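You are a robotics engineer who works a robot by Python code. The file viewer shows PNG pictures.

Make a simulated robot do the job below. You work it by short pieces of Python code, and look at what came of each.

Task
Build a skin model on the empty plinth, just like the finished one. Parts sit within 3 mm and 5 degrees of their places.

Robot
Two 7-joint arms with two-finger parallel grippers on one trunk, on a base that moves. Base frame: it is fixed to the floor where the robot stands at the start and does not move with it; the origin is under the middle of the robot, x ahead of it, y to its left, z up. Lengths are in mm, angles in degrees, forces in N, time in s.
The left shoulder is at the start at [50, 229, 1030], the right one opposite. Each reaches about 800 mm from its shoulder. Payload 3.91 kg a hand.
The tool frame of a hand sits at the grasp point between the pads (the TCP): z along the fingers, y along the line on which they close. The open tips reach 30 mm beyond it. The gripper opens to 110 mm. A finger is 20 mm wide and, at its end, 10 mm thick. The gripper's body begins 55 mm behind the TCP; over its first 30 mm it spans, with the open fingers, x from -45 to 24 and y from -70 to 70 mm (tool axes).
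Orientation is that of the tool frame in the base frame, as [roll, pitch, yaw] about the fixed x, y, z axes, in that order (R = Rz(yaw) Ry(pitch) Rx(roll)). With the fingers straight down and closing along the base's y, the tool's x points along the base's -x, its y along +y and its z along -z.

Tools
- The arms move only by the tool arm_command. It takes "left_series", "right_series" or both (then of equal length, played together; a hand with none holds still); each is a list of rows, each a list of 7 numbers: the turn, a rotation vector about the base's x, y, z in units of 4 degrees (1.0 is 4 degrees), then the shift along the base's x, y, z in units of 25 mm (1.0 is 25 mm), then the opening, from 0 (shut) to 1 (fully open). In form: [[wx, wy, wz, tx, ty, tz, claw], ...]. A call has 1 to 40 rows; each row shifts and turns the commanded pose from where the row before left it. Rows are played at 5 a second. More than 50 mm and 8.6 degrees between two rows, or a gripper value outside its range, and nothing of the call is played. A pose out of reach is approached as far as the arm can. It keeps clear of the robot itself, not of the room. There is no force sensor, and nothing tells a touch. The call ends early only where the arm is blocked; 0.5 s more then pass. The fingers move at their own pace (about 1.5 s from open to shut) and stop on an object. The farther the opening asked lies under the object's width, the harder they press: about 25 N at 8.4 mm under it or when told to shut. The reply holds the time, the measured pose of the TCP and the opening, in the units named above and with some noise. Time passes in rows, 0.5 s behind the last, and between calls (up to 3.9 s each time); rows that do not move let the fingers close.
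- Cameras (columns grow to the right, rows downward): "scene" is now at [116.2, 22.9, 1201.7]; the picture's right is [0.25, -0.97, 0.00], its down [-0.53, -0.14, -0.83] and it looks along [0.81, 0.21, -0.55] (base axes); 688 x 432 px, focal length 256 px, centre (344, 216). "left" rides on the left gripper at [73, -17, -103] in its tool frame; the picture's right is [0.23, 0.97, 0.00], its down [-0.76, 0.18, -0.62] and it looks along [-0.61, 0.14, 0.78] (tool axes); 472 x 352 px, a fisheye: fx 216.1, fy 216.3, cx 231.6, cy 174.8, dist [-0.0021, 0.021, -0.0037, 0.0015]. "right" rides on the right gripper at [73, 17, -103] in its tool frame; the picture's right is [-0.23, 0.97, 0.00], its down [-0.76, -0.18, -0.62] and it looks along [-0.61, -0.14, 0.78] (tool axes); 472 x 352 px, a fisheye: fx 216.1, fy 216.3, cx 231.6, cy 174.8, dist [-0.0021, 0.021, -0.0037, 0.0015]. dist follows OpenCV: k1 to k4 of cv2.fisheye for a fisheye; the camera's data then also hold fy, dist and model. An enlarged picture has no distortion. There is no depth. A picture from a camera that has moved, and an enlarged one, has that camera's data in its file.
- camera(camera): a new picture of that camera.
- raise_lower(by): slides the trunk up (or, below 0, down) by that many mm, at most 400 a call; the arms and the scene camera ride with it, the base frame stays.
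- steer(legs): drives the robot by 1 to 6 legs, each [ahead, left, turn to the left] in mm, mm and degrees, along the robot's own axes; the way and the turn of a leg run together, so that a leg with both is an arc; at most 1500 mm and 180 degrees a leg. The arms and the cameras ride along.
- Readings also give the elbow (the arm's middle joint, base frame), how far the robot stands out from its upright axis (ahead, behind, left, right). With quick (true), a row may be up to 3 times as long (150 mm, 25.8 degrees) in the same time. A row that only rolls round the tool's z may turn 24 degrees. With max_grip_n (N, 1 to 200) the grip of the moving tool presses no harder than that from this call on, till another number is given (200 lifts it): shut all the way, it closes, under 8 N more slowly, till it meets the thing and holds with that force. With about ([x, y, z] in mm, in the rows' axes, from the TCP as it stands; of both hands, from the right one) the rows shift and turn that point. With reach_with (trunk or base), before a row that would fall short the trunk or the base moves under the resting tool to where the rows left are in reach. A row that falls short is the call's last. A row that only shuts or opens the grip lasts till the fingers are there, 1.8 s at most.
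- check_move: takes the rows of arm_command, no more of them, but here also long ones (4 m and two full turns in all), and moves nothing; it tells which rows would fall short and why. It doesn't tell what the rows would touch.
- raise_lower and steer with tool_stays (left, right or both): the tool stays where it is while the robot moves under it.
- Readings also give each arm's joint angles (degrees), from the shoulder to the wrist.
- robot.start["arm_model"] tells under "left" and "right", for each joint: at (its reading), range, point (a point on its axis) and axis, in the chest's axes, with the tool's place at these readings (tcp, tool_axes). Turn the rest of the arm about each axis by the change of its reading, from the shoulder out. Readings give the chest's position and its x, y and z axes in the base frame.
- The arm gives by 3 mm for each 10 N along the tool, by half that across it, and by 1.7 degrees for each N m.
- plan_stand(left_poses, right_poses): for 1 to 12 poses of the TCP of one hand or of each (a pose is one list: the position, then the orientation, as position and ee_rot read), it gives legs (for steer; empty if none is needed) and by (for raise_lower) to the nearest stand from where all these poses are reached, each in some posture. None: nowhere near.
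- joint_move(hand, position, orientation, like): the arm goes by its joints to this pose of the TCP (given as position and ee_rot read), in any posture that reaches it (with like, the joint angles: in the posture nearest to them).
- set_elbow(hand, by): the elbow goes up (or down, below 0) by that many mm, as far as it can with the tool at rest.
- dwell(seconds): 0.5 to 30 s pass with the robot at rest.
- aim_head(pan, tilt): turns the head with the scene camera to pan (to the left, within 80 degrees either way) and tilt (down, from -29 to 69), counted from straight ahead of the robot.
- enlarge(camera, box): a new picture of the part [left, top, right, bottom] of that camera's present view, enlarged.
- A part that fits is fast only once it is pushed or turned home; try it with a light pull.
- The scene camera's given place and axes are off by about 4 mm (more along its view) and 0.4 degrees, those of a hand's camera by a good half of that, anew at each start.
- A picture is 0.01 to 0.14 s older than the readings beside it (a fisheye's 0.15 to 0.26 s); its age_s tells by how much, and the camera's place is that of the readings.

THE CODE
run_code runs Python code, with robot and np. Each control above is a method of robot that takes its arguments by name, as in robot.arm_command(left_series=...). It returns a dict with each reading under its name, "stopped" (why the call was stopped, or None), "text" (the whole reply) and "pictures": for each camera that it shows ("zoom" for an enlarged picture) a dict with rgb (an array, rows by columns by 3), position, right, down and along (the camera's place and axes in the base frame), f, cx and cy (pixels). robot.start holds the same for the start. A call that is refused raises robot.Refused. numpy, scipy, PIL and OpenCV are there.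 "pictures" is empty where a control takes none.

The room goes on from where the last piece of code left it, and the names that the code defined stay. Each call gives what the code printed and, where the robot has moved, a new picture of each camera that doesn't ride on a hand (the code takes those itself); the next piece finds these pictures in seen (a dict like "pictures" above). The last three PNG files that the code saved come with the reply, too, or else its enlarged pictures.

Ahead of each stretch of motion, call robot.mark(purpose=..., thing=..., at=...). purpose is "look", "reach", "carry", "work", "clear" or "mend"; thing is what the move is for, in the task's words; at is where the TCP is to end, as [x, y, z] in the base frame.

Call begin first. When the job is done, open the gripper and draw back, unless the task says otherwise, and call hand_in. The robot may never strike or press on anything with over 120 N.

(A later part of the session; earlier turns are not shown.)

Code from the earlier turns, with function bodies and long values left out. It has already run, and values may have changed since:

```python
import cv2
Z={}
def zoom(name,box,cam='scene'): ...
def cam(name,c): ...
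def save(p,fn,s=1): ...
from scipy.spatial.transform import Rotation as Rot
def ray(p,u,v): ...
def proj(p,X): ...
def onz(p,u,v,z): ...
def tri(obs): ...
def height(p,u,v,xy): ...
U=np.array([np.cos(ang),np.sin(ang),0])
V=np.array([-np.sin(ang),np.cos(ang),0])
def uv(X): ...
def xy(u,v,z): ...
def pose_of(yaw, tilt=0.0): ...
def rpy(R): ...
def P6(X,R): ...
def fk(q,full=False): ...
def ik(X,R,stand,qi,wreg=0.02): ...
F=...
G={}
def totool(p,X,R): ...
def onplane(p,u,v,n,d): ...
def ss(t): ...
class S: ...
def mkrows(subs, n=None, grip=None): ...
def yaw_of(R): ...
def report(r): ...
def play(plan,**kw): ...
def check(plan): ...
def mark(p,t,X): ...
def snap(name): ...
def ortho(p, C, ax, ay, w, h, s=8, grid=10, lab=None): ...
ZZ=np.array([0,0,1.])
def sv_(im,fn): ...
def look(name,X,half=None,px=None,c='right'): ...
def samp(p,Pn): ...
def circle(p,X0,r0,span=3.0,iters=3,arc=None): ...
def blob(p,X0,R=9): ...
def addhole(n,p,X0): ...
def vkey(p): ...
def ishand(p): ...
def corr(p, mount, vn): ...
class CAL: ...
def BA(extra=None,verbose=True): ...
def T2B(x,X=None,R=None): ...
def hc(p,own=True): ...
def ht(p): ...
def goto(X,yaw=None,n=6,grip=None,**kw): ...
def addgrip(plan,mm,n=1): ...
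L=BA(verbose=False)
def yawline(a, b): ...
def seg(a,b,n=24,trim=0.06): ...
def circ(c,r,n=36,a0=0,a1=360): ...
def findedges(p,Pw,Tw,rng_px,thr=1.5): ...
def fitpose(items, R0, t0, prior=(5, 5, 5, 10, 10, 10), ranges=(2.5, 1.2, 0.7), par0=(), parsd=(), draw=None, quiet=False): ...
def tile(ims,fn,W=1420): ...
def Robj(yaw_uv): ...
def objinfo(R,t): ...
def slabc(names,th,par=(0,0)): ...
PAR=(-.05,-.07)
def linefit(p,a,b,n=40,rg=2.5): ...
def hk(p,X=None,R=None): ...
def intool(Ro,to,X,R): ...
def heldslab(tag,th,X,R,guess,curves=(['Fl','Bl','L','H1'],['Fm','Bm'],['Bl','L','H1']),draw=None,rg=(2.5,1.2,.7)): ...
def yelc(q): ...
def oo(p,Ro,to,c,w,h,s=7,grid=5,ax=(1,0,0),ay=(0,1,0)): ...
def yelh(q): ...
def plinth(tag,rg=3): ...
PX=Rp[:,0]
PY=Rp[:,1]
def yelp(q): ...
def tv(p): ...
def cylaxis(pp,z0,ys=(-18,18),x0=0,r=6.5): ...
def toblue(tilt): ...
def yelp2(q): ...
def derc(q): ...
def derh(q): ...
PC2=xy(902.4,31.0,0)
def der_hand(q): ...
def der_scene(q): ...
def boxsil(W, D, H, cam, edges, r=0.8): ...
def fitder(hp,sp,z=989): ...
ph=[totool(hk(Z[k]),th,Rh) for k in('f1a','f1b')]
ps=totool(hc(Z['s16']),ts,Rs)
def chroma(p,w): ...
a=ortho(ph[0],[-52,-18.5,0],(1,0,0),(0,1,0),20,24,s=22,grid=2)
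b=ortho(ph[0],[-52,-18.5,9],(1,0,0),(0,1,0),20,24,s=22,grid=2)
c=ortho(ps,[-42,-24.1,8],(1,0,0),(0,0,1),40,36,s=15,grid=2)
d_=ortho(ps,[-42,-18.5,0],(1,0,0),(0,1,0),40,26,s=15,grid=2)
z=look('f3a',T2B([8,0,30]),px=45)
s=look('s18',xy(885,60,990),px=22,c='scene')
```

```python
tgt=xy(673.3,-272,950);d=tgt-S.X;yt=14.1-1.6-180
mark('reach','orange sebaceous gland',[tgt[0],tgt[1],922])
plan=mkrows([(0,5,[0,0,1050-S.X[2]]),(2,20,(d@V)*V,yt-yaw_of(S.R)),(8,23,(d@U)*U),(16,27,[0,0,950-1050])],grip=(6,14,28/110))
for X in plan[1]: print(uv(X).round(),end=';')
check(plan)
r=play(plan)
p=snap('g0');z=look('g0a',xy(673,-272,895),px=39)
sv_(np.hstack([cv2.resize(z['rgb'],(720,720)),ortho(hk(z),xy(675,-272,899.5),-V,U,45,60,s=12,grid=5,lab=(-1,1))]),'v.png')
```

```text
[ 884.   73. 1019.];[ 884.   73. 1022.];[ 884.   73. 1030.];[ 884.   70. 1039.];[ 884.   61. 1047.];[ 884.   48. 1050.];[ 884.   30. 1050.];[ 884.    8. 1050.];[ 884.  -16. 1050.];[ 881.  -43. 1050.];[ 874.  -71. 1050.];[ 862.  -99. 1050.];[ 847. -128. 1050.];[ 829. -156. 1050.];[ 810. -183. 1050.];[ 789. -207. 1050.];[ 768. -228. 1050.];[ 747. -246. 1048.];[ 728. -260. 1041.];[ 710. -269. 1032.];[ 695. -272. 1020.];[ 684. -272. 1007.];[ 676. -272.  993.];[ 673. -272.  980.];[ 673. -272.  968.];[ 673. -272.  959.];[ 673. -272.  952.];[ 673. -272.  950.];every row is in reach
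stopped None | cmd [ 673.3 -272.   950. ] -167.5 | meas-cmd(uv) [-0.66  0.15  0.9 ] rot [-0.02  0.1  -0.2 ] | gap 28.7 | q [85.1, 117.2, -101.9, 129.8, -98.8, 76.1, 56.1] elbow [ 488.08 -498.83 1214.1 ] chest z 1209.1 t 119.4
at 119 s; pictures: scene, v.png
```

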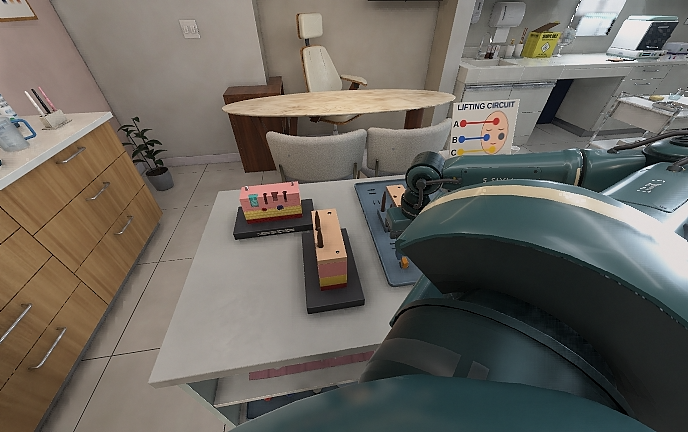

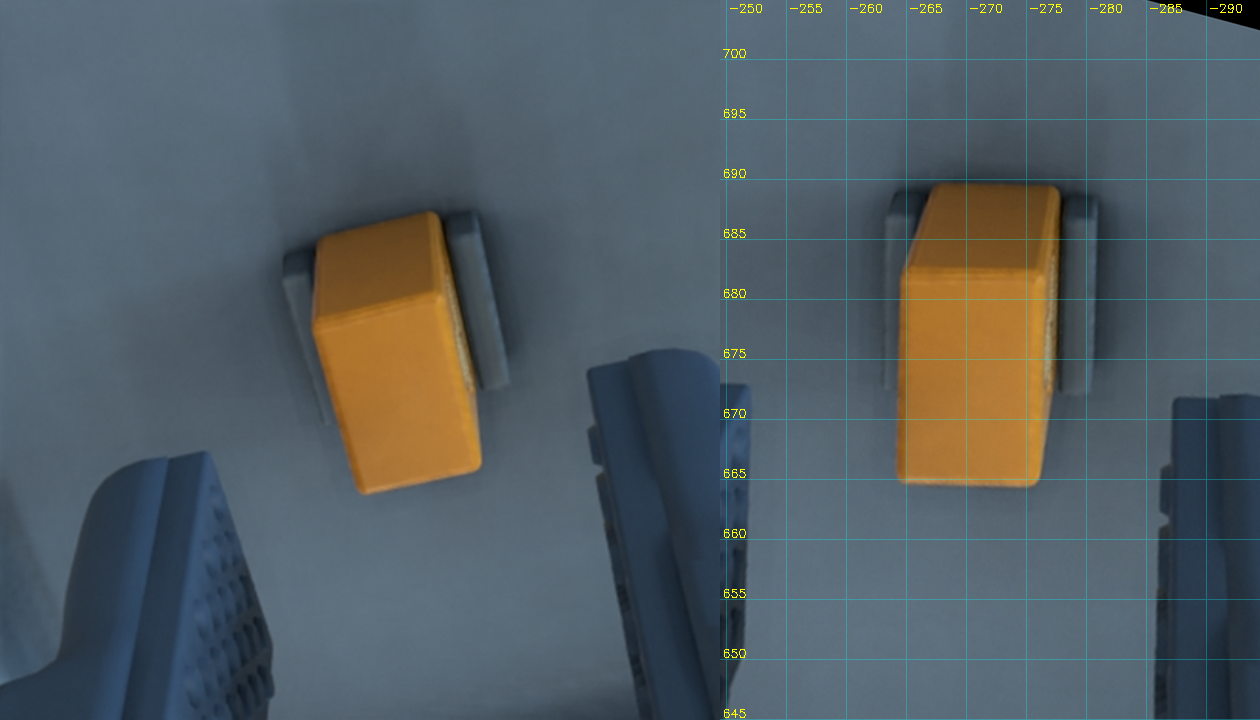

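```python
r=play(addgrip(goto(xy(673.5,-270.4,921.5),yaw=-167.4,n=6,grip=(0,3,21/110)),0))
assert 9<r['right_finger_gap']<13
tgt=PC2-12*PX-18.5*PY-0.3*PY;tgt[2]=1036;d=tgt-S.X
mark('carry','orange sebaceous gland',[tgt[0],tgt[1],1019])
plan=mkrows([(0,12,[0,0,1056-S.X[2]]),(5,20,(d@U)*U),(8,25,(d@V)*V,S.red_yaw-yaw_of(S.R)),(22,27,[0,0,1036-1056])])
for X in plan[1]: print(uv(X).round(),end=';')
check(plan)
r=play(plan)
p=snap('g1');z=look('g1a',T2B([6,0,38]),px=39);z2=look('g1b',T2B([40,15,48]),px=85)
s=look('s19',xy(885,40,995),px=24,c='scene')
tile([cv2.resize(z['rgb'],(700,700)),cv2.resize(z2['rgb'],(700,700)),s['rgb']],'v.png')
```

```text
stopped None | cmd [ 673.5 -270.4  921.5] -167.4 | meas-cmd(uv) [ 0.54 -1.19  1.3 ] rot [-0.02  0.1  -0.2 ] | gap 11.3 | q [83.1, 114.6, -106.4, 128.0, -102.0, 70.5, 57.5] elbow [ 500.12 -492.78 1217.8 ] chest z 1209.1 t 121.4
[ 674. -270.  922.];[ 674. -270.  924.];[ 674. -270.  931.];[ 674. -270.  943.];[ 674. -270.  956.];[ 674. -270.  972.];[ 676. -270.  989.];[ 684. -270. 1005.];[ 695. -270. 1021.];[ 710. -268. 1035.];[ 728. -259. 1046.];[ 747. -247. 1053.];[ 768. -230. 1056.];[ 789. -210. 1056.];[ 810. -188. 1056.];[ 829. -164. 1056.];[ 847. -138. 1056.];[ 862. -113. 1056.];[ 873.  -88. 1056.];[ 881.  -64. 1056.];[ 883.  -41. 1056.];[ 883.  -21. 1056.];[ 883.   -5. 1056.];[ 883.    8. 1054.];[ 883.   16. 1049.];[ 883.   19. 1043.];[ 883.   19. 1038.];[ 883.   19. 1036.];every row is in reach
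stopped None | cmd [ 883.48   19.18 1036.  ] -76.46 | meas-cmd(uv) [-2.02 -0.25  0.4 ] rot [-0.02  0.1  -0.04] | gap 11.2 | q [90.8, 48.6, -88.0, 65.1, -90.5, 92.7, -32.0] elbow [ 703.54 -223.53 1212.8 ] chest z 1210.2 t 127.1
at 127 s; pictures: scene, v.png
```

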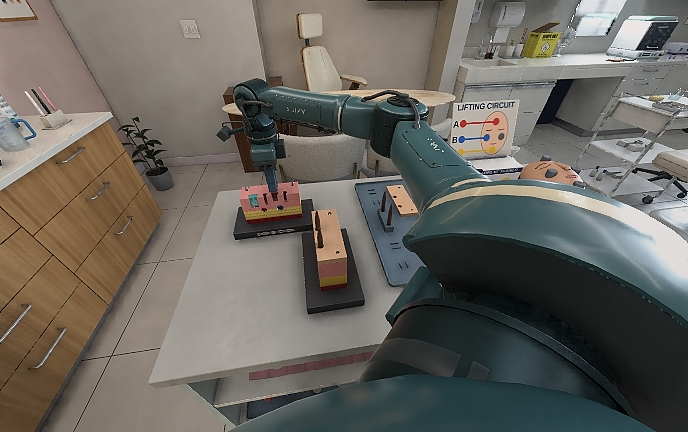

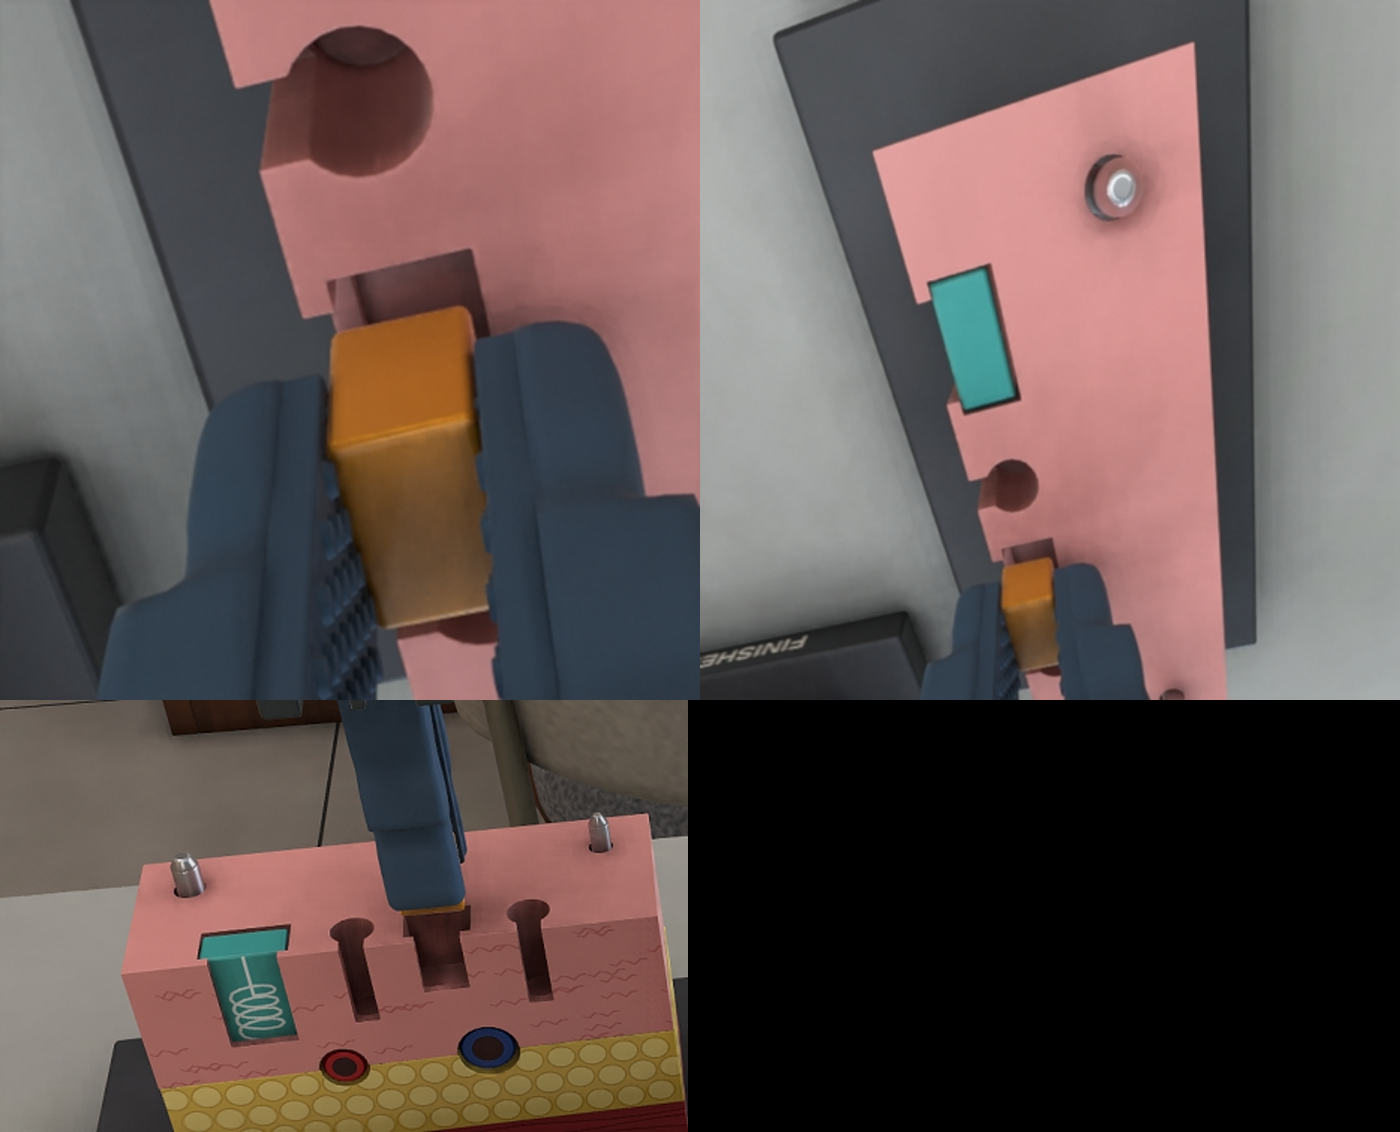

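```python
def der_hand(q): return [seg([-75,-28,0],[-53,-28,0],14),seg([-75,28,0],[60,28,0],60),seg([-75,-28,0],[-75,28,0],30),seg([2.5,-12,0],[2.5,-25,0],14,.15),circ([-12,-18.5,0],6.2,24,-40,220),seg([-7,-28,0],[4,-28,0],10),seg([-31,-28,0],[-17,-28,0],10)]
def der_scene(q): return [seg([-75,-28,0],[-75,28,0],20),seg([25,28,0],[50,28,0],14),seg([-50,28,0],[-15,28,0],14),seg([75,-28,0],[75,28,0],20),circ([-12,-18.5,0],6.2,20,-30,210),circ([38,-18.5,0],6.2,20,-30,210),seg([-75,-28,0],[-75,-28,-42],20),seg([-75,-28,-42],[-31,-28,-42],20),seg([-13,-28,-42],[10,-28,-42],12),seg([31,-28,-42],[75,-28,-42],20),seg([5.5,-28,0],[5.5,-28,-17],10),seg([-15.5,-28,0],[-15.5,-28,-25],12),seg([34.5,-28,0],[34.5,-28,-25],12)]
Rh,th,Rs,ts=fitder(['g1a','g1b'],'s19')
ph=[totool(hk(Z[k]),th,Rh) for k in('g1a','g1b')];ps=totool(hc(Z['s19']),ts,Rs)
print('tool axis in slab frame',Rh.T@(S.X+S.R@[0,0,40]-th),Rot.from_matrix(Rh.T@S.R@np.diag([-1,1,-1.])).as_euler('xyz',degrees=True))
a=ortho(ph[0],[6,-18.5,0],(1,0,0),(0,1,0),20,24,s=22,grid=2)
b=ortho(ph[0],[6,-18.5,7],(1,0,0),(0,1,0),20,24,s=22,grid=2)
c=ortho(ps,[12,-24.3,6],(1,0,0),(0,0,1),36,30,s=17,grid=2)
d_=ortho(ph[0],[12,-18.5,25],(1,0,0),(0,1,0),32,24,s=18,grid=2)
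tile([a,b,c,d_],'v.png',W=1250)
```

```text
fit n 219 med 0.09 in 1.0 x [ 0.07 -0.41  0.28 -0.12  0.1   0.51] sd [0.12 0.27 0.03 0.02 0.02 0.08]
hand  centre [902.31  31.12 989.51] roll(x) 0.41 pitch(y) -0.03 yaw -0.12
fit n 219 med 0.33 in 0.99 x [ 0.2  -0.04  0.4   0.21 -0.65  0.75] sd [0.07 0.08 0.09 0.25 0.12 0.19]
scene centre [902.44  30.32 989.75] roll(x) 0.08 pitch(y) 0.18 yaw -0.20
tool axis in slab frame [ 11.98 -18.75   6.62] [-0.41  0.03 -0.44]
at 127 s; pictures: fit2.png, v.png
```

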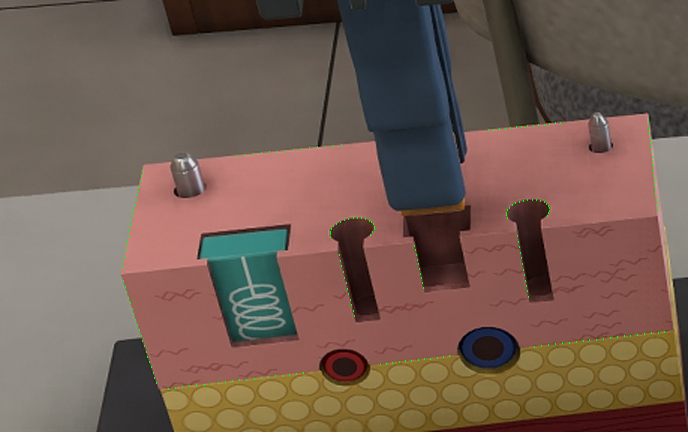

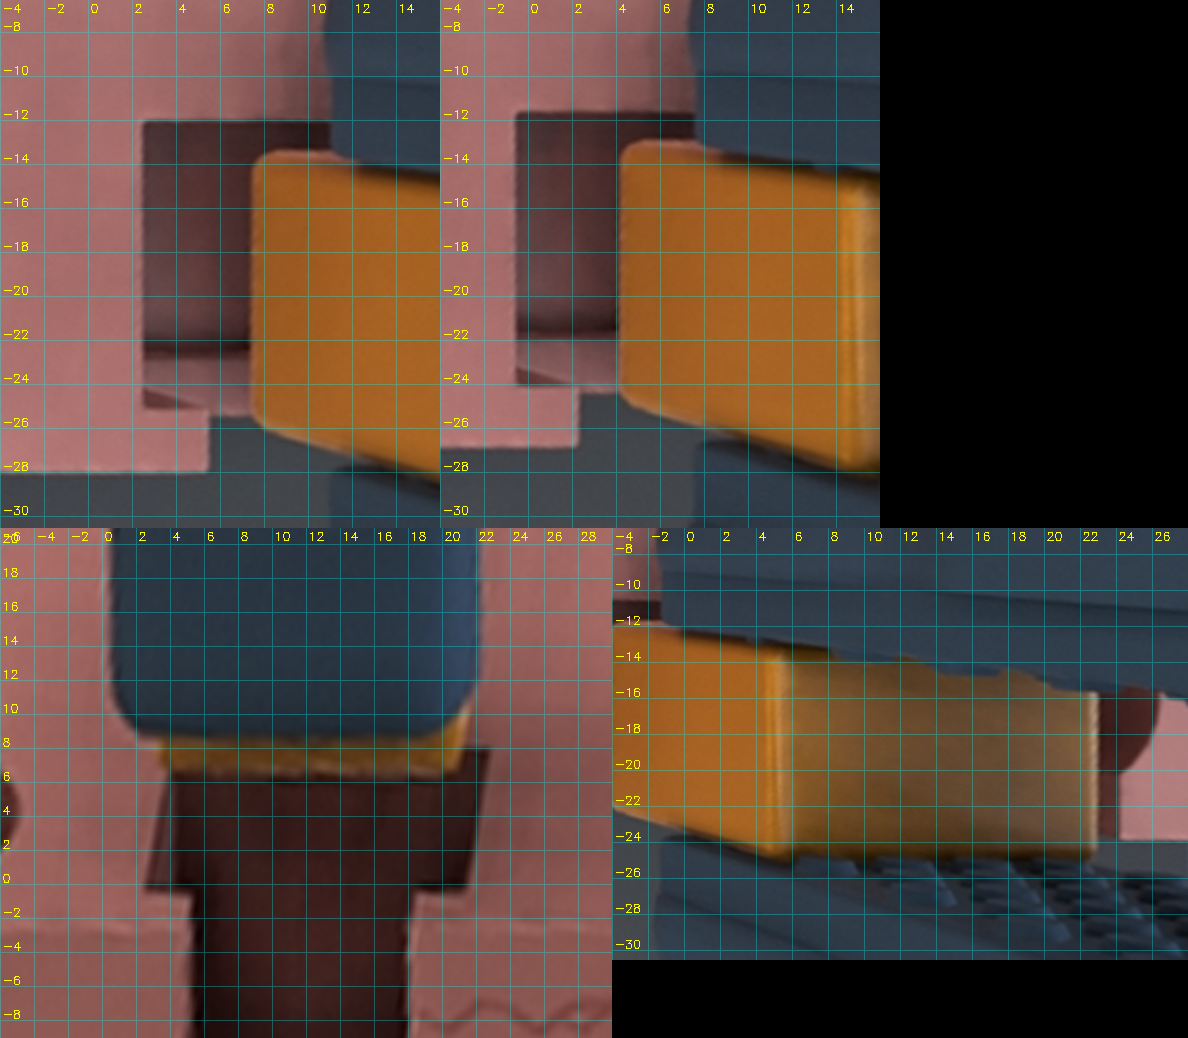

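```python
r=play(mkrows([(0,2,0.35*PY+0.4*PX),(0,9,[0,0,-16.3])]))
p=snap('g2');z=look('g2a',T2B([8,0,30]),px=45)
s=look('s20',xy(885,30,990),px=22,c='scene')
tile([z['rgb'],s['rgb']],'v.png')
```

```text
stopped None | cmd [ 883.84   19.58 1019.7 ] -76.46 | meas-cmd(uv) [ 1.22 -0.73  2.1 ] rot [-0.   -0.   -0.04] | gap 11.2 | q [89.2, 48.5, -88.2, 64.7, -90.9, 90.9, -32.3] elbow [ 705.99 -223.63 1206.3 ] chest z 1210.3 t 129.2
at 129 s; pictures: scene, v.png
```

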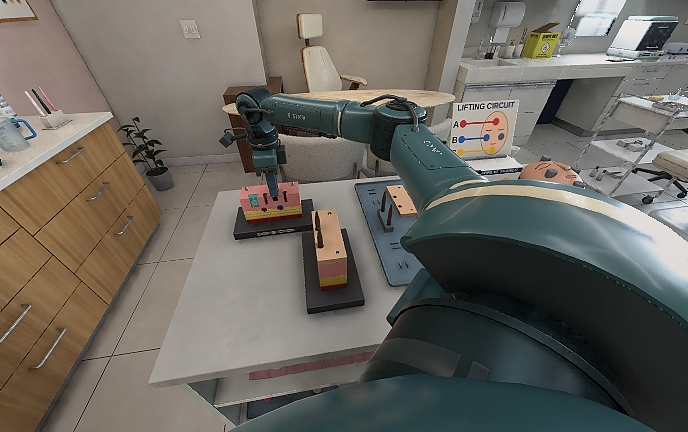

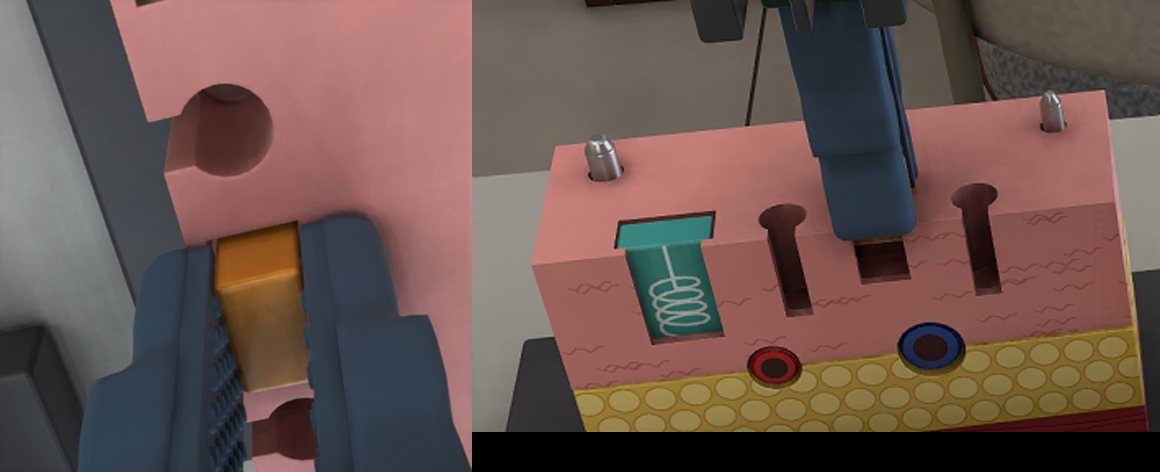

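```python
mark('clear','orange sebaceous gland',S.X+[0,0,30])
r=play(([[0,0,0,0,0,0,21/110]],[S.X],[S.R]))
p=snap('g3');z=look('g3a',T2B([8,0,30]),px=45)
s=look('s21',xy(885,30,990),px=22,c='scene')
tile([z['rgb'],s['rgb']],'v.png')
ye=yawline(L['epH1'],L['epH2']);ec=(L['epH1']+L['epH2'])/2-12*pose_of(ye)[:,1];print(ye,uv(ec))
```

```text
stopped None | cmd [ 883.84   19.58 1019.7 ] -76.46 | meas-cmd(uv) [ 1.1 -0.8  2.2] rot [ 0.12 -0.07 -0.14] | gap 20.6 | q [89.2, 48.5, -88.2, 64.8, -91.0, 90.8, -32.2] elbow [ 703.69 -222.53 1207.  ] chest z 1210.2 t 129.8
-167.56678491640267 [ 921.07 -359.15  893.37]
at 130 s; pictures: scene, v.png
```

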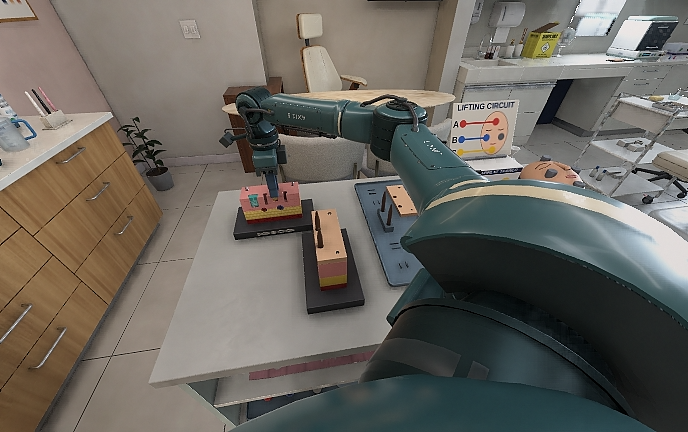

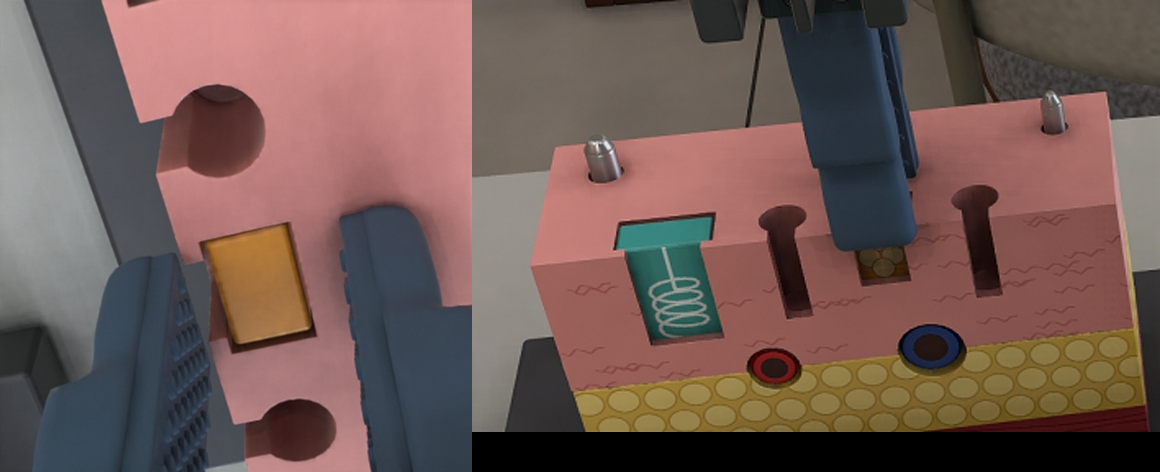

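```python
tgt=np.array([ec[0],ec[1],962.]);d=tgt-S.X
mark('reach','peach epidermis slab',[tgt[0],tgt[1],914])
plan=mkrows([(0,5,[0,0,1048-S.X[2]]),(2,20,(d@V)*V,ye-yaw_of(S.R)),(7,20,(d@U)*U),(14,24,[0,0,962-1048])],grip=(7,15,68/110))
for X in plan[1]: print(uv(X).round(),end=';')
check(plan)
r=play(plan)
p=snap('h0');save(p,'h0.png',2)
z1=look('h0a',xy(965,-359,893),px=50);z2=look('h0b',xy(880,-359,893),px=50);z3=look('h0w',xy(918,-359,893),px=85)
def epc(q): return slabc(['F','B','L','R','H1','H2'],12,PAR)+[circ([-12,-18.5,0],6.4),circ([38,-18.5,0],6.4)]
Re,te,_=fitpose([(hk(z),epc) for z in(z1,z2,z3)],pose_of(ye)@np.diag([-1,1,-1.]),ec,prior=(.1,.1,3,10,10,10),ranges=(4,2,1,.7));print(objinfo(Re,te),*intool(Re,te,S.X,S.R))
sv_(oo(hk(z3),Re,te,[0,0,0],160,70,s=8.5),'top.png')
save(look('s22',xy(900,30,965),px=30,c='scene'),'s22.png',1.5)
```

```text
[ 884.   20. 1020.];[ 884.   20. 1023.];[ 884.   20. 1030.];[ 884.   16. 1038.];[ 884.    7. 1045.];[ 884.   -8. 1048.];[ 884.  -28. 1048.];[ 884.  -52. 1048.];[ 884.  -79. 1048.];[ 886. -108. 1048.];[ 889. -138. 1048.];[ 892. -170. 1048.];[ 896. -201. 1048.];[ 900. -232. 1048.];[ 905. -261. 1048.];[ 909. -288. 1046.];[ 913. -311. 1039.];[ 916. -331. 1029.];[ 919. -346. 1018.];[ 920. -356. 1005.];[ 921. -359.  992.];[ 921. -359.  981.];[ 921. -359.  971.];[ 921. -359.  964.];[ 921. -359.  962.];every row is in reach
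stopped None | cmd [ 921.07 -359.15  962.  ] -167.57 | meas-cmd(uv) [ 0.7  -0.86  0.2 ] rot [ 0.17  0.14 -0.03] | gap 67.8 | q [76.5, 85.6, -88.3, 57.7, -84.3, 79.6, 14.2] elbow [ 626.36 -404.37 1206.8 ] chest z 1214.9 t 135.2
fit n 611 med 0.11 in 1.0 x [-0.17 -0.11  0.11 -0.85  1.7   0.37] sd [0.11 0.07 0.01 0.02 0.01 0.06]
centre [ 920.65 -357.29  893.75] roll(x) 0.19 pitch(y) 0.07 yaw -91.55 [-0.47 -1.85 68.25] [-0.19  0.07 -0.11]
at 135 s; pictures: scene, h0.png, top.png, s22.png
```

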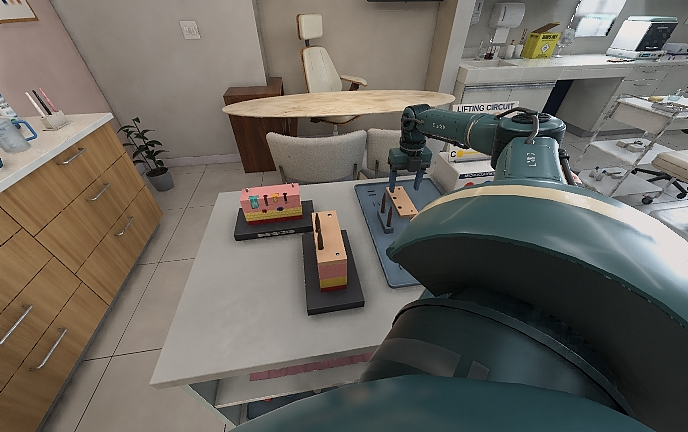

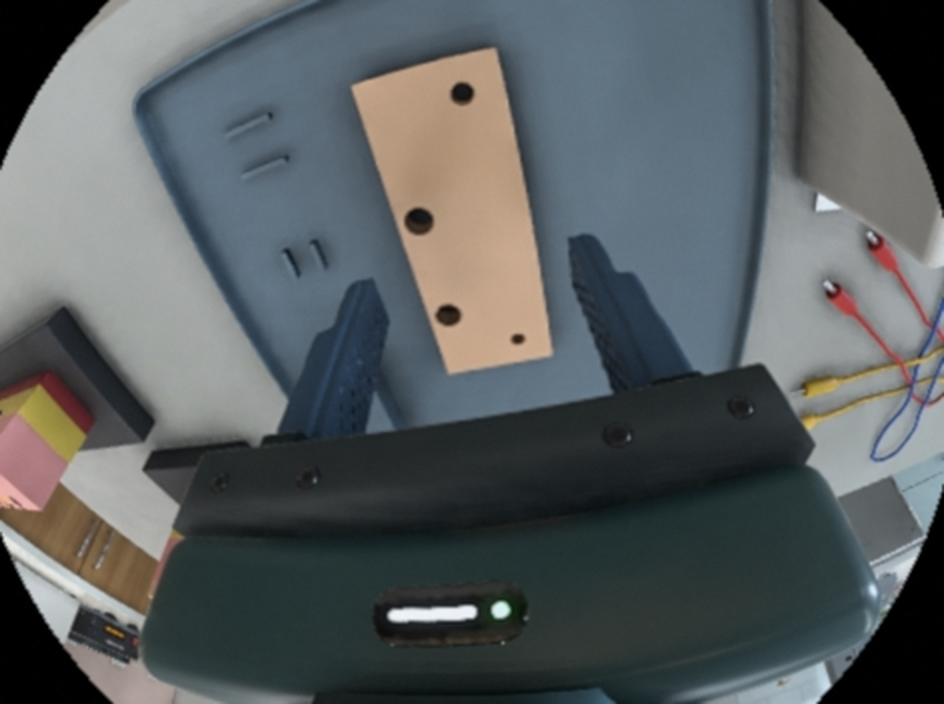

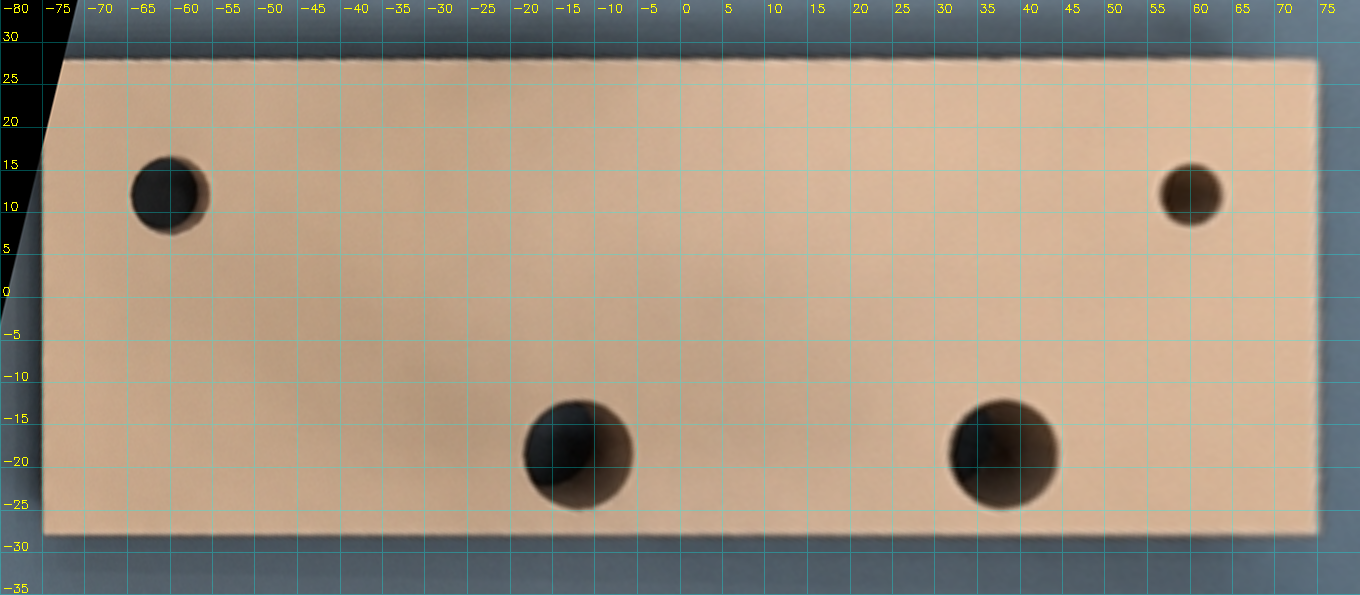

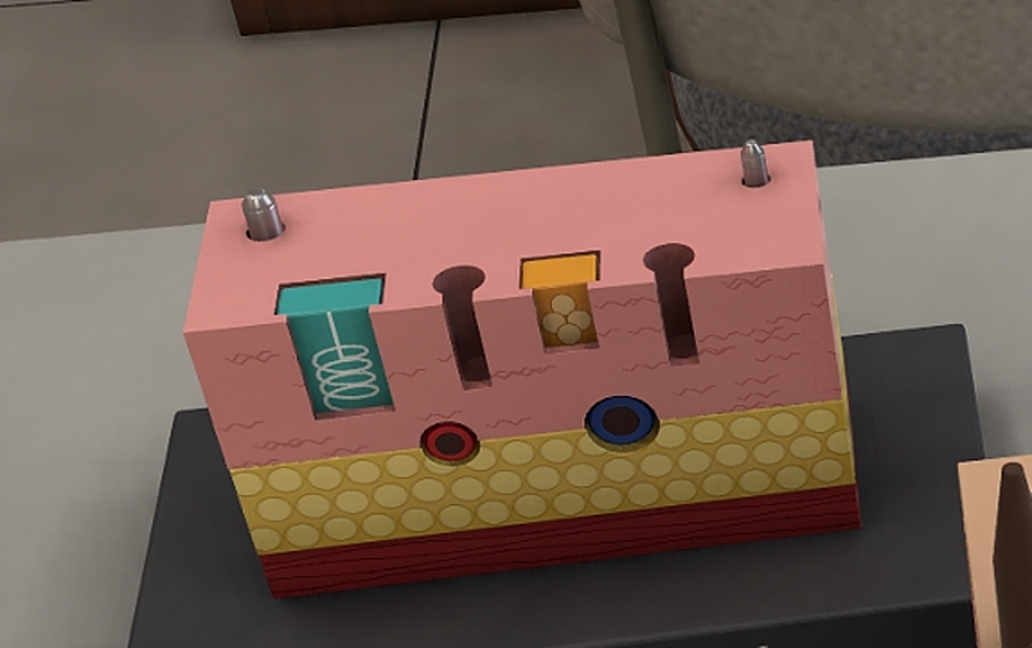

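```python
tgt=np.array([te[0],te[1],914.7])
r=play(addgrip(goto(tgt,yaw=yaw_of(S.R)+.1,n=7,grip=(0,2,65/110)),42))
assert 53<r['right_finger_gap']<57
tgt=np.array([PC2[0],PC2[1],1040.]);d=tgt-S.X
mark('carry','peach epidermis slab',[tgt[0],tgt[1],1022])
plan=mkrows([(0,11,[0,0,1050-S.X[2]]),(6,25,(d@V)*V),(8,24,(d@U)*U,S.red_yaw-yaw_of(S.R)),(22,26,[0,0,-10])])
for X in plan[1]: print(uv(X).round(),end=';')
check(plan)
r=play(plan)
p=snap('h1')
ha=look('h1a',T2B([55,0,20]),px=62);hb=look('h1b',T2B([-10,0,20]),px=66);h1=look('h1h',T2B([62,12,25]),px=39)
s=look('s23',xy(905,25,995),px=30,c='scene')
tile([ha['rgb'],hb['rgb'],h1['rgb'],s['rgb']],'v.png')
def eph(q): return slabc(['Fl','Bl','Fm','Bm','L','H1'],12,PAR)+[circ([-12,-18.5,0],6.4),circ([38,-18.5,0],6.4)]
Ro,to,_=fitpose([(hk(Z['h1'+s]),eph) for s in 'abh'],S.R@np.diag([-1,1,-1.]),S.X+S.R@[0,0,20],prior=(.3,3,3,10,10,10));print(objinfo(Ro,to),*intool(Ro,to,S.X,S.R))
print('holes (bottom)',uv(to+Ro@[-60,12,-12]),uv(to+Ro@[60,12,-12]))
plinth('h1')
```

```text
stopped None | cmd [ 920.65 -357.29  914.7 ] -167.47 | meas-cmd(uv) [-0.26 -1.24 -0.6 ] rot [ 0.2   0.04 -0.23] | gap 55.4 | q [70.3, 82.9, -90.8, 54.8, -79.7, 72.0, 12.9] elbow [ 635.44 -397.37 1193.7 ] chest z 1214.8 t 137.5
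[ 921. -357.  915.];[ 921. -357.  918.];[ 921. -357.  926.];[ 921. -357.  939.];[ 921. -357.  955.];[ 921. -357.  973.];[ 921. -357.  992.];[ 921. -354. 1009.];[ 921. -345. 1025.];[ 920. -331. 1038.];[ 920. -313. 1047.];[ 919. -291. 1050.];[ 918. -266. 1050.];[ 916. -238. 1050.];[ 915. -209. 1050.];[ 913. -178. 1050.];[ 912. -148. 1050.];[ 910. -118. 1050.];[ 908.  -88. 1050.];[ 907.  -61. 1050.];[ 905.  -36. 1050.];[ 904.  -13. 1050.];[ 903.    5. 1050.];[ 903.   19. 1048.];[ 902.   28. 1045.];[ 902.   31. 1042.];[ 902.   31. 1040.];every row is in reach
stopped None | cmd [ 902.4   31.  1040. ] -76.46 | meas-cmd(uv) [-0.25 -0.77  0.9 ] rot [-0.15 -0.24 -0.14] | gap 55.8 | q [89.8, 43.9, -85.7, 56.3, -92.7, 93.5, -36.1] elbow [ 705.75 -197.48 1214.1 ] chest z 1213.5 t 143.1
fit n 310 med 0.28 in 0.9 x [ 0.09 -0.85  0.08 -0.17  0.09  0.35] sd [0.07 0.23 0.02 0.02 0.02 0.09]
centre [ 902.26   31.13 1020.35] roll(x) 0.85 pitch(y) -0.11 yaw -0.48 [ 0.13 -0.15 19.65] [-0.85 -0.11 -0.08]
holes (bottom) [ 914.93   91.01 1008.42] [ 913.93  -28.99 1008.65]
front (array([842.99, 134.  , 903.  ]), array([842.89, 104.99, 903.  ]), np.float64(-0.2), 38, 0.0) 
back (array([962.73, 132.  , 903.  ]), array([962.49,  60.  , 903.  ]), np.float64(-0.2), 39, 0.0) 
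left (array([850.01, 141.8 , 903.  ]), array([955.01, 141.4 , 903.  ]), np.float64(-0.22), 26, 0.02)
at 143 s; pictures: scene, v.png
```

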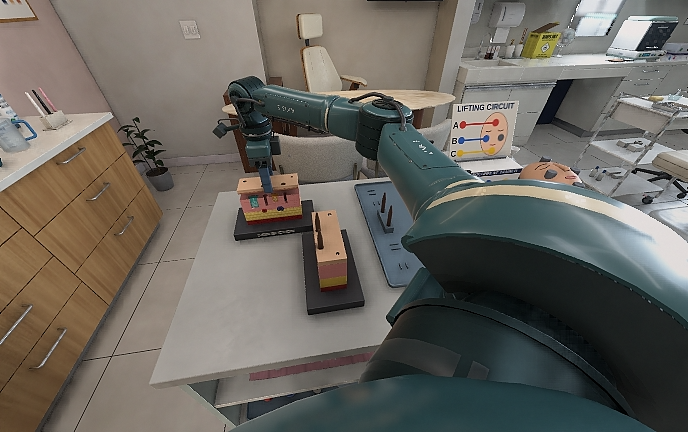

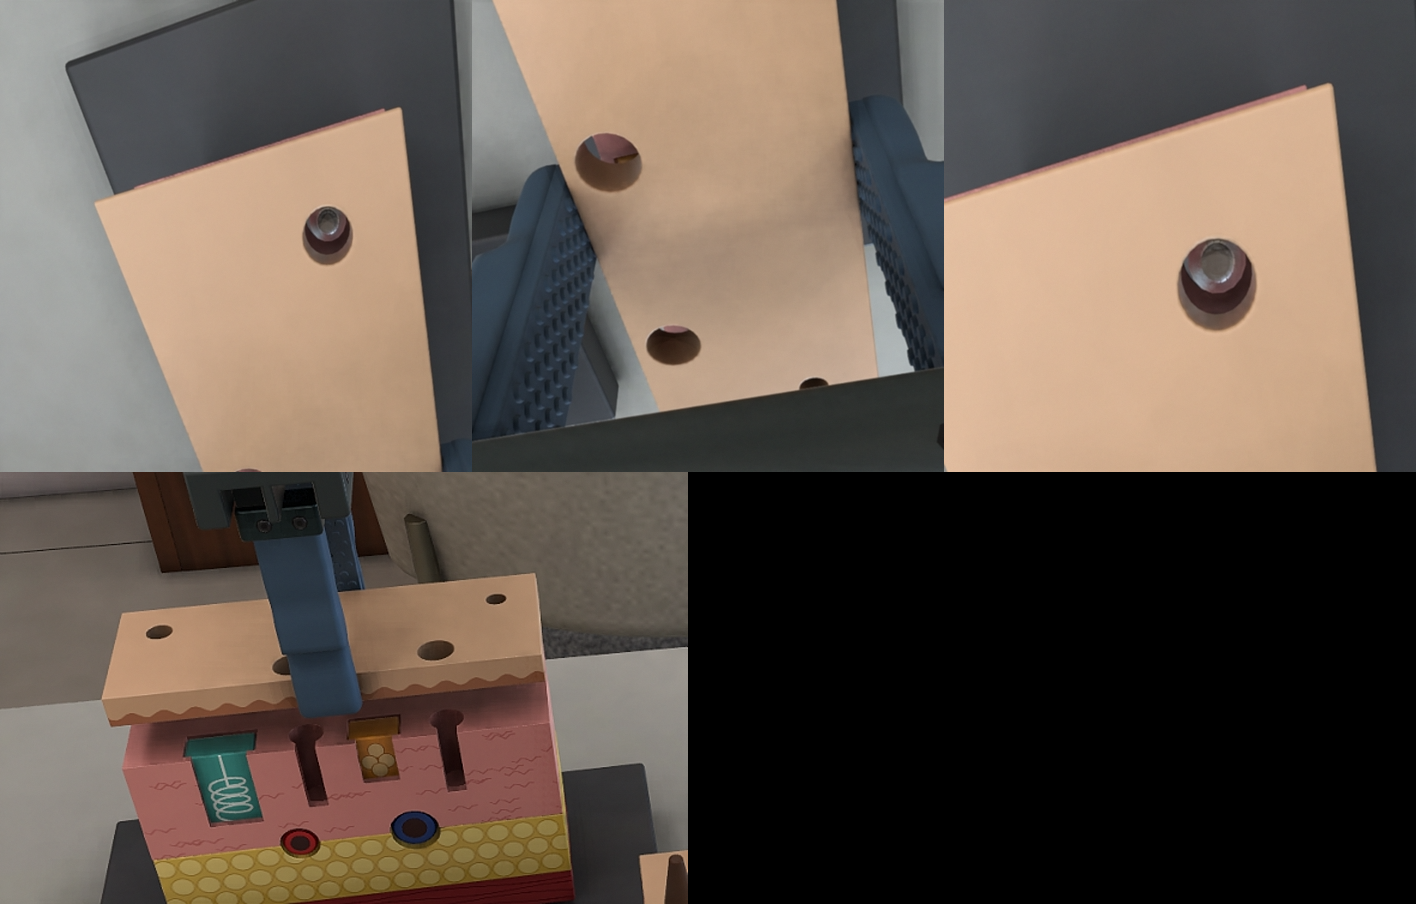

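```python
tip=onz(hk(Z['h1h']),1217-944,263,1000.3);hole=to+Ro@[-60,12,-6]
e=uv(tip)-uv(hole);print(uv(tip),uv(hole),e)
d=(e[0]+0.28)*U+(e[1]-0.05)*V;assert np.linalg.norm(d)<2
r=play(mkrows([(0,3,d,0.27),(0,9,[0,0,989.0+31.65-S.X[2]])]))
p=snap('h2')
ha=look('h2a',T2B([35,0,20]),px=85)
s=look('s24',xy(905,25,975),px=30,c='scene')
tile([ha['rgb'],s['rgb']],'v.png')
```

```text
[ 915.02   91.23 1000.3 ] [ 914.84   91.02 1014.42] [  0.18   0.21 -14.12]
stopped None | cmd [ 902.86   31.16 1020.65] -76.19 | meas-cmd(uv) [-1.71 -0.36  2.95] rot [-0.02  0.1  -0.01] | gap 55.8 | q [87.9, 43.8, -85.8, 55.9, -92.8, 91.5, -36.8] elbow [ 705.25 -196.22 1205.4 ] chest z 1213.6 t 145.2
at 145 s; pictures: scene, v.png
```

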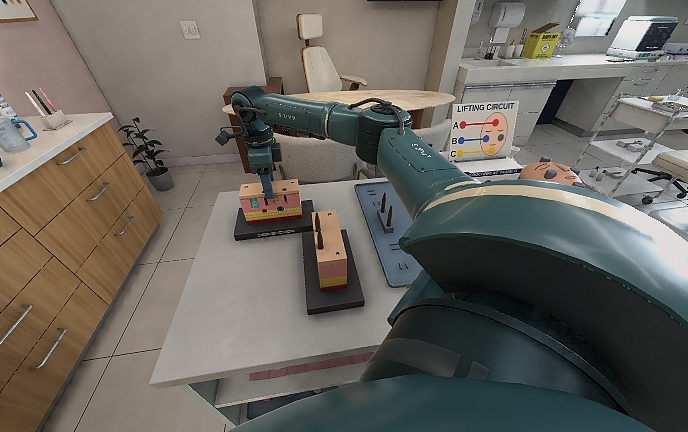

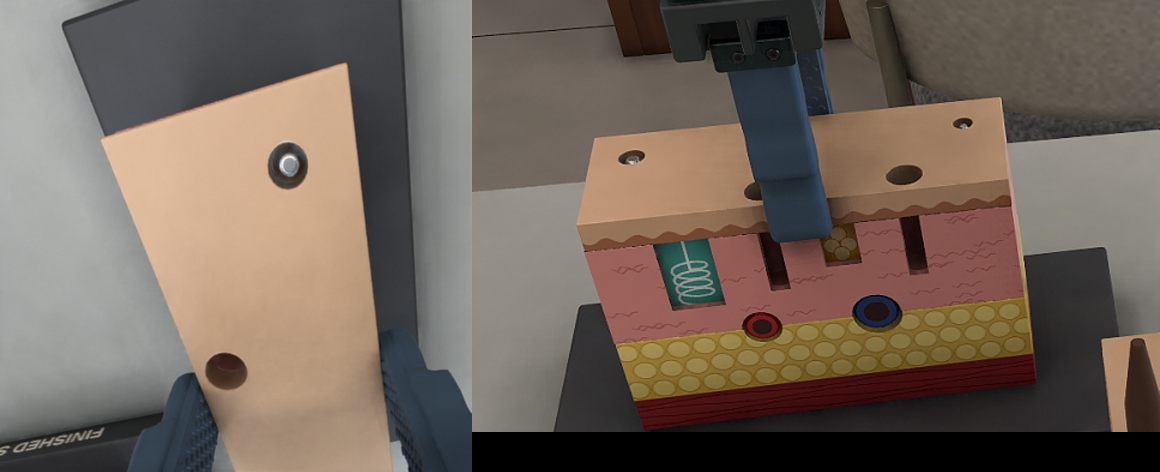

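```python
for n in('hairFar','hairNear','hairFarB','hairNearB','mHairF'):
    X,e_=tri([(hc(Z[k]),u,v) for k,u,v in F[n]]);G[n]=X;print(n,uv(X),e_)
mark('clear','peach epidermis slab',S.X+[0,0,25])
r=play(([[0,0,0,0,0,0,66/110]],[S.X],[S.R]))
hf=G['hairFar']
tgt=np.array([hf[0],hf[1],1008.]);d=tgt-S.X
mark('reach','first hair',[tgt[0],tgt[1],954])
plan=mkrows([(0,4,[0,0,1046-S.X[2]]),(2,17,[d[0],d[1],0]),(12,19,[0,0,1008-1046])],grip=(6,14,32/110))
for X in plan[1]: print(uv(X).round(),end=';')
r=play(plan)
p=snap('i0');z=look('i0a',hf-[0,0,35],px=42)
s=look('s25',hf-[0,0,20],px=20,c='scene')
tile([cv2.resize(z['rgb'],(700,700)),s['rgb']],'v.png')
```

```text
hairFar [ 864.8  -277.87  968.96] [0.1, 0.1, 0.1]
hairNear [ 805.31 -276.08  968.86] [0.2, 0.3, 0.1]
hairFarB [ 862.72 -277.37  901.83] [0.3, 0.7, 0.4]
hairNearB [ 802.55 -275.86  901.73] [0.3, 0.5, 0.2]
mHairF [ 713.9   -77.25 1049.32] [0.2, 0.2, 0.1]
stopped None | cmd [ 902.86   31.16 1020.65] -76.19 | meas-cmd(uv) [-0.64 -1.05  0.35] rot [-0.14  0.17 -0.01] | gap 65.7 | q [87.7, 43.8, -85.8, 55.9, -92.8, 91.4, -36.8] elbow [ 703.64 -196.44 1205.1 ] chest z 1213.5 t 145.8
[ 903.   31. 1021.];[ 903.   31. 1025.];[ 903.   31. 1033.];[ 902.   27. 1042.];[ 901.   16. 1046.];[ 899.   -1. 1046.];[ 896.  -23. 1046.];[ 893.  -49. 1046.];[ 889.  -78. 1046.];[ 886. -108. 1046.];[ 882. -139. 1046.];[ 878. -169. 1046.];[ 875. -198. 1046.];[ 871. -224. 1044.];[ 869. -246. 1038.];[ 867. -263. 1031.];[ 865. -274. 1023.];[ 865. -278. 1016.];[ 865. -278. 1010.];[ 865. -278. 1008.];stopped None | cmd [ 864.8  -277.87 1008.  ] -76.19 | meas-cmd(uv) [-1.03 -0.65  0.6 ] rot [0.05 0.22 0.09] | gap 32.0 | q [82.0, 92.0, -85.0, 85.1, -89.3, 87.0, -55.9] elbow [ 606.49 -428.05 1212.6 ] chest z 1213.5 t 149.9
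at 150 s; pictures: scene, v.png
```

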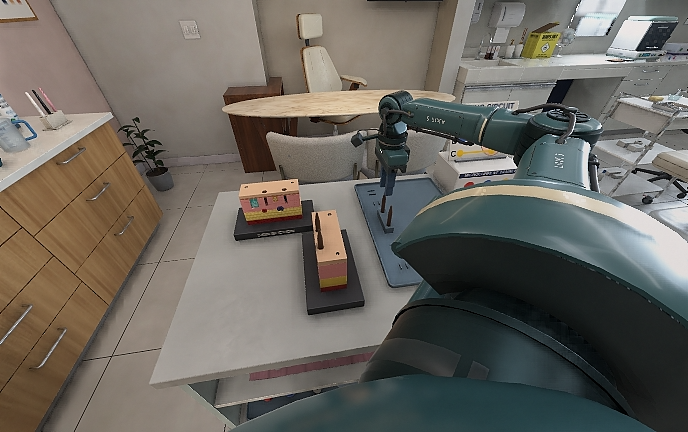

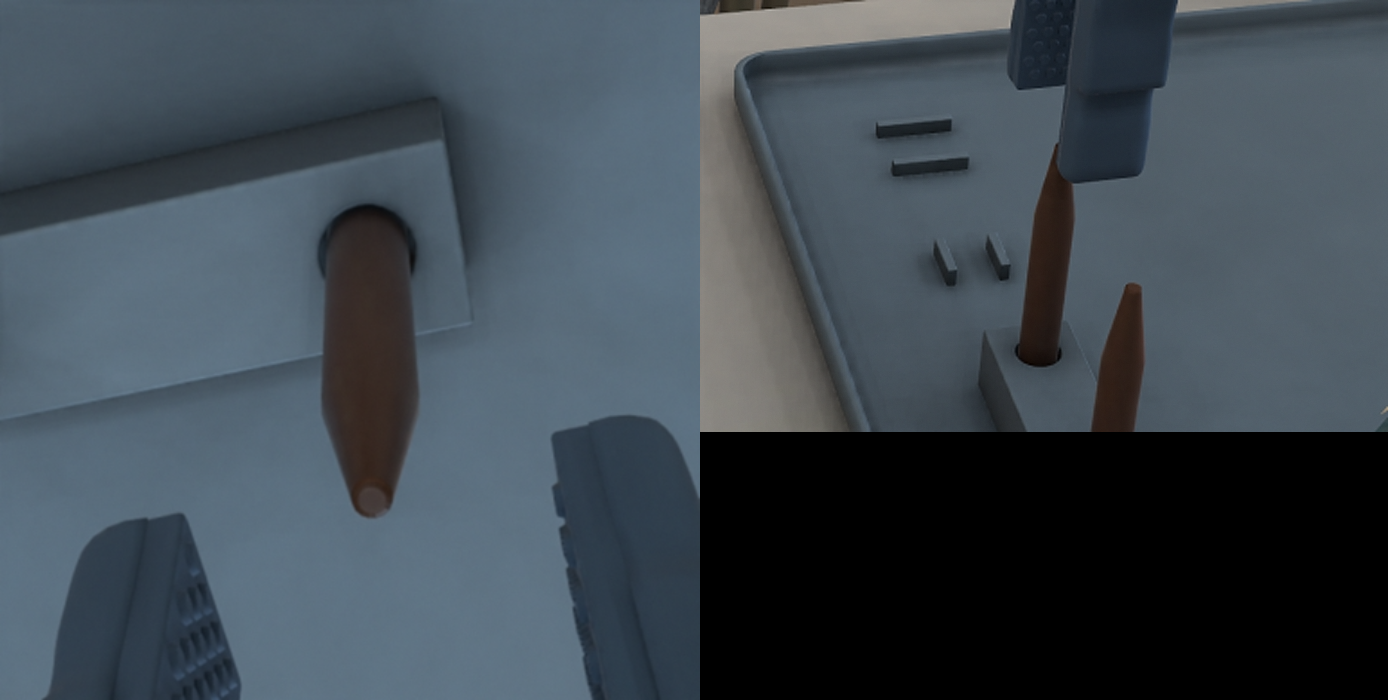

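```python
zi=hk(Z['i0a']);k=472/700
print('tip',uv(onz(zi,372*k,500*k,969)),'hole',uv(onz(zi,367*k,251*k,901.8)))
a=ortho(zi,xy(865,-277,901.8),-V,U,30,30,s=16,grid=2,lab=(-1,1))
b=ortho(zi,xy(865,-277.5,935),U,ZZ,30,80,s=9,grid=5)
c=ortho(hc(Z['s25']),xy(864.5,-277.5,935),-V,ZZ,30,80,s=9,grid=5,lab=(-1,1))
tile([a,b,c],'v.png')
```

```text
tip [ 863.82 -276.05  969.  ] hole [ 863.99 -275.75  901.8 ]
at 150 s; pictures: v.png
```

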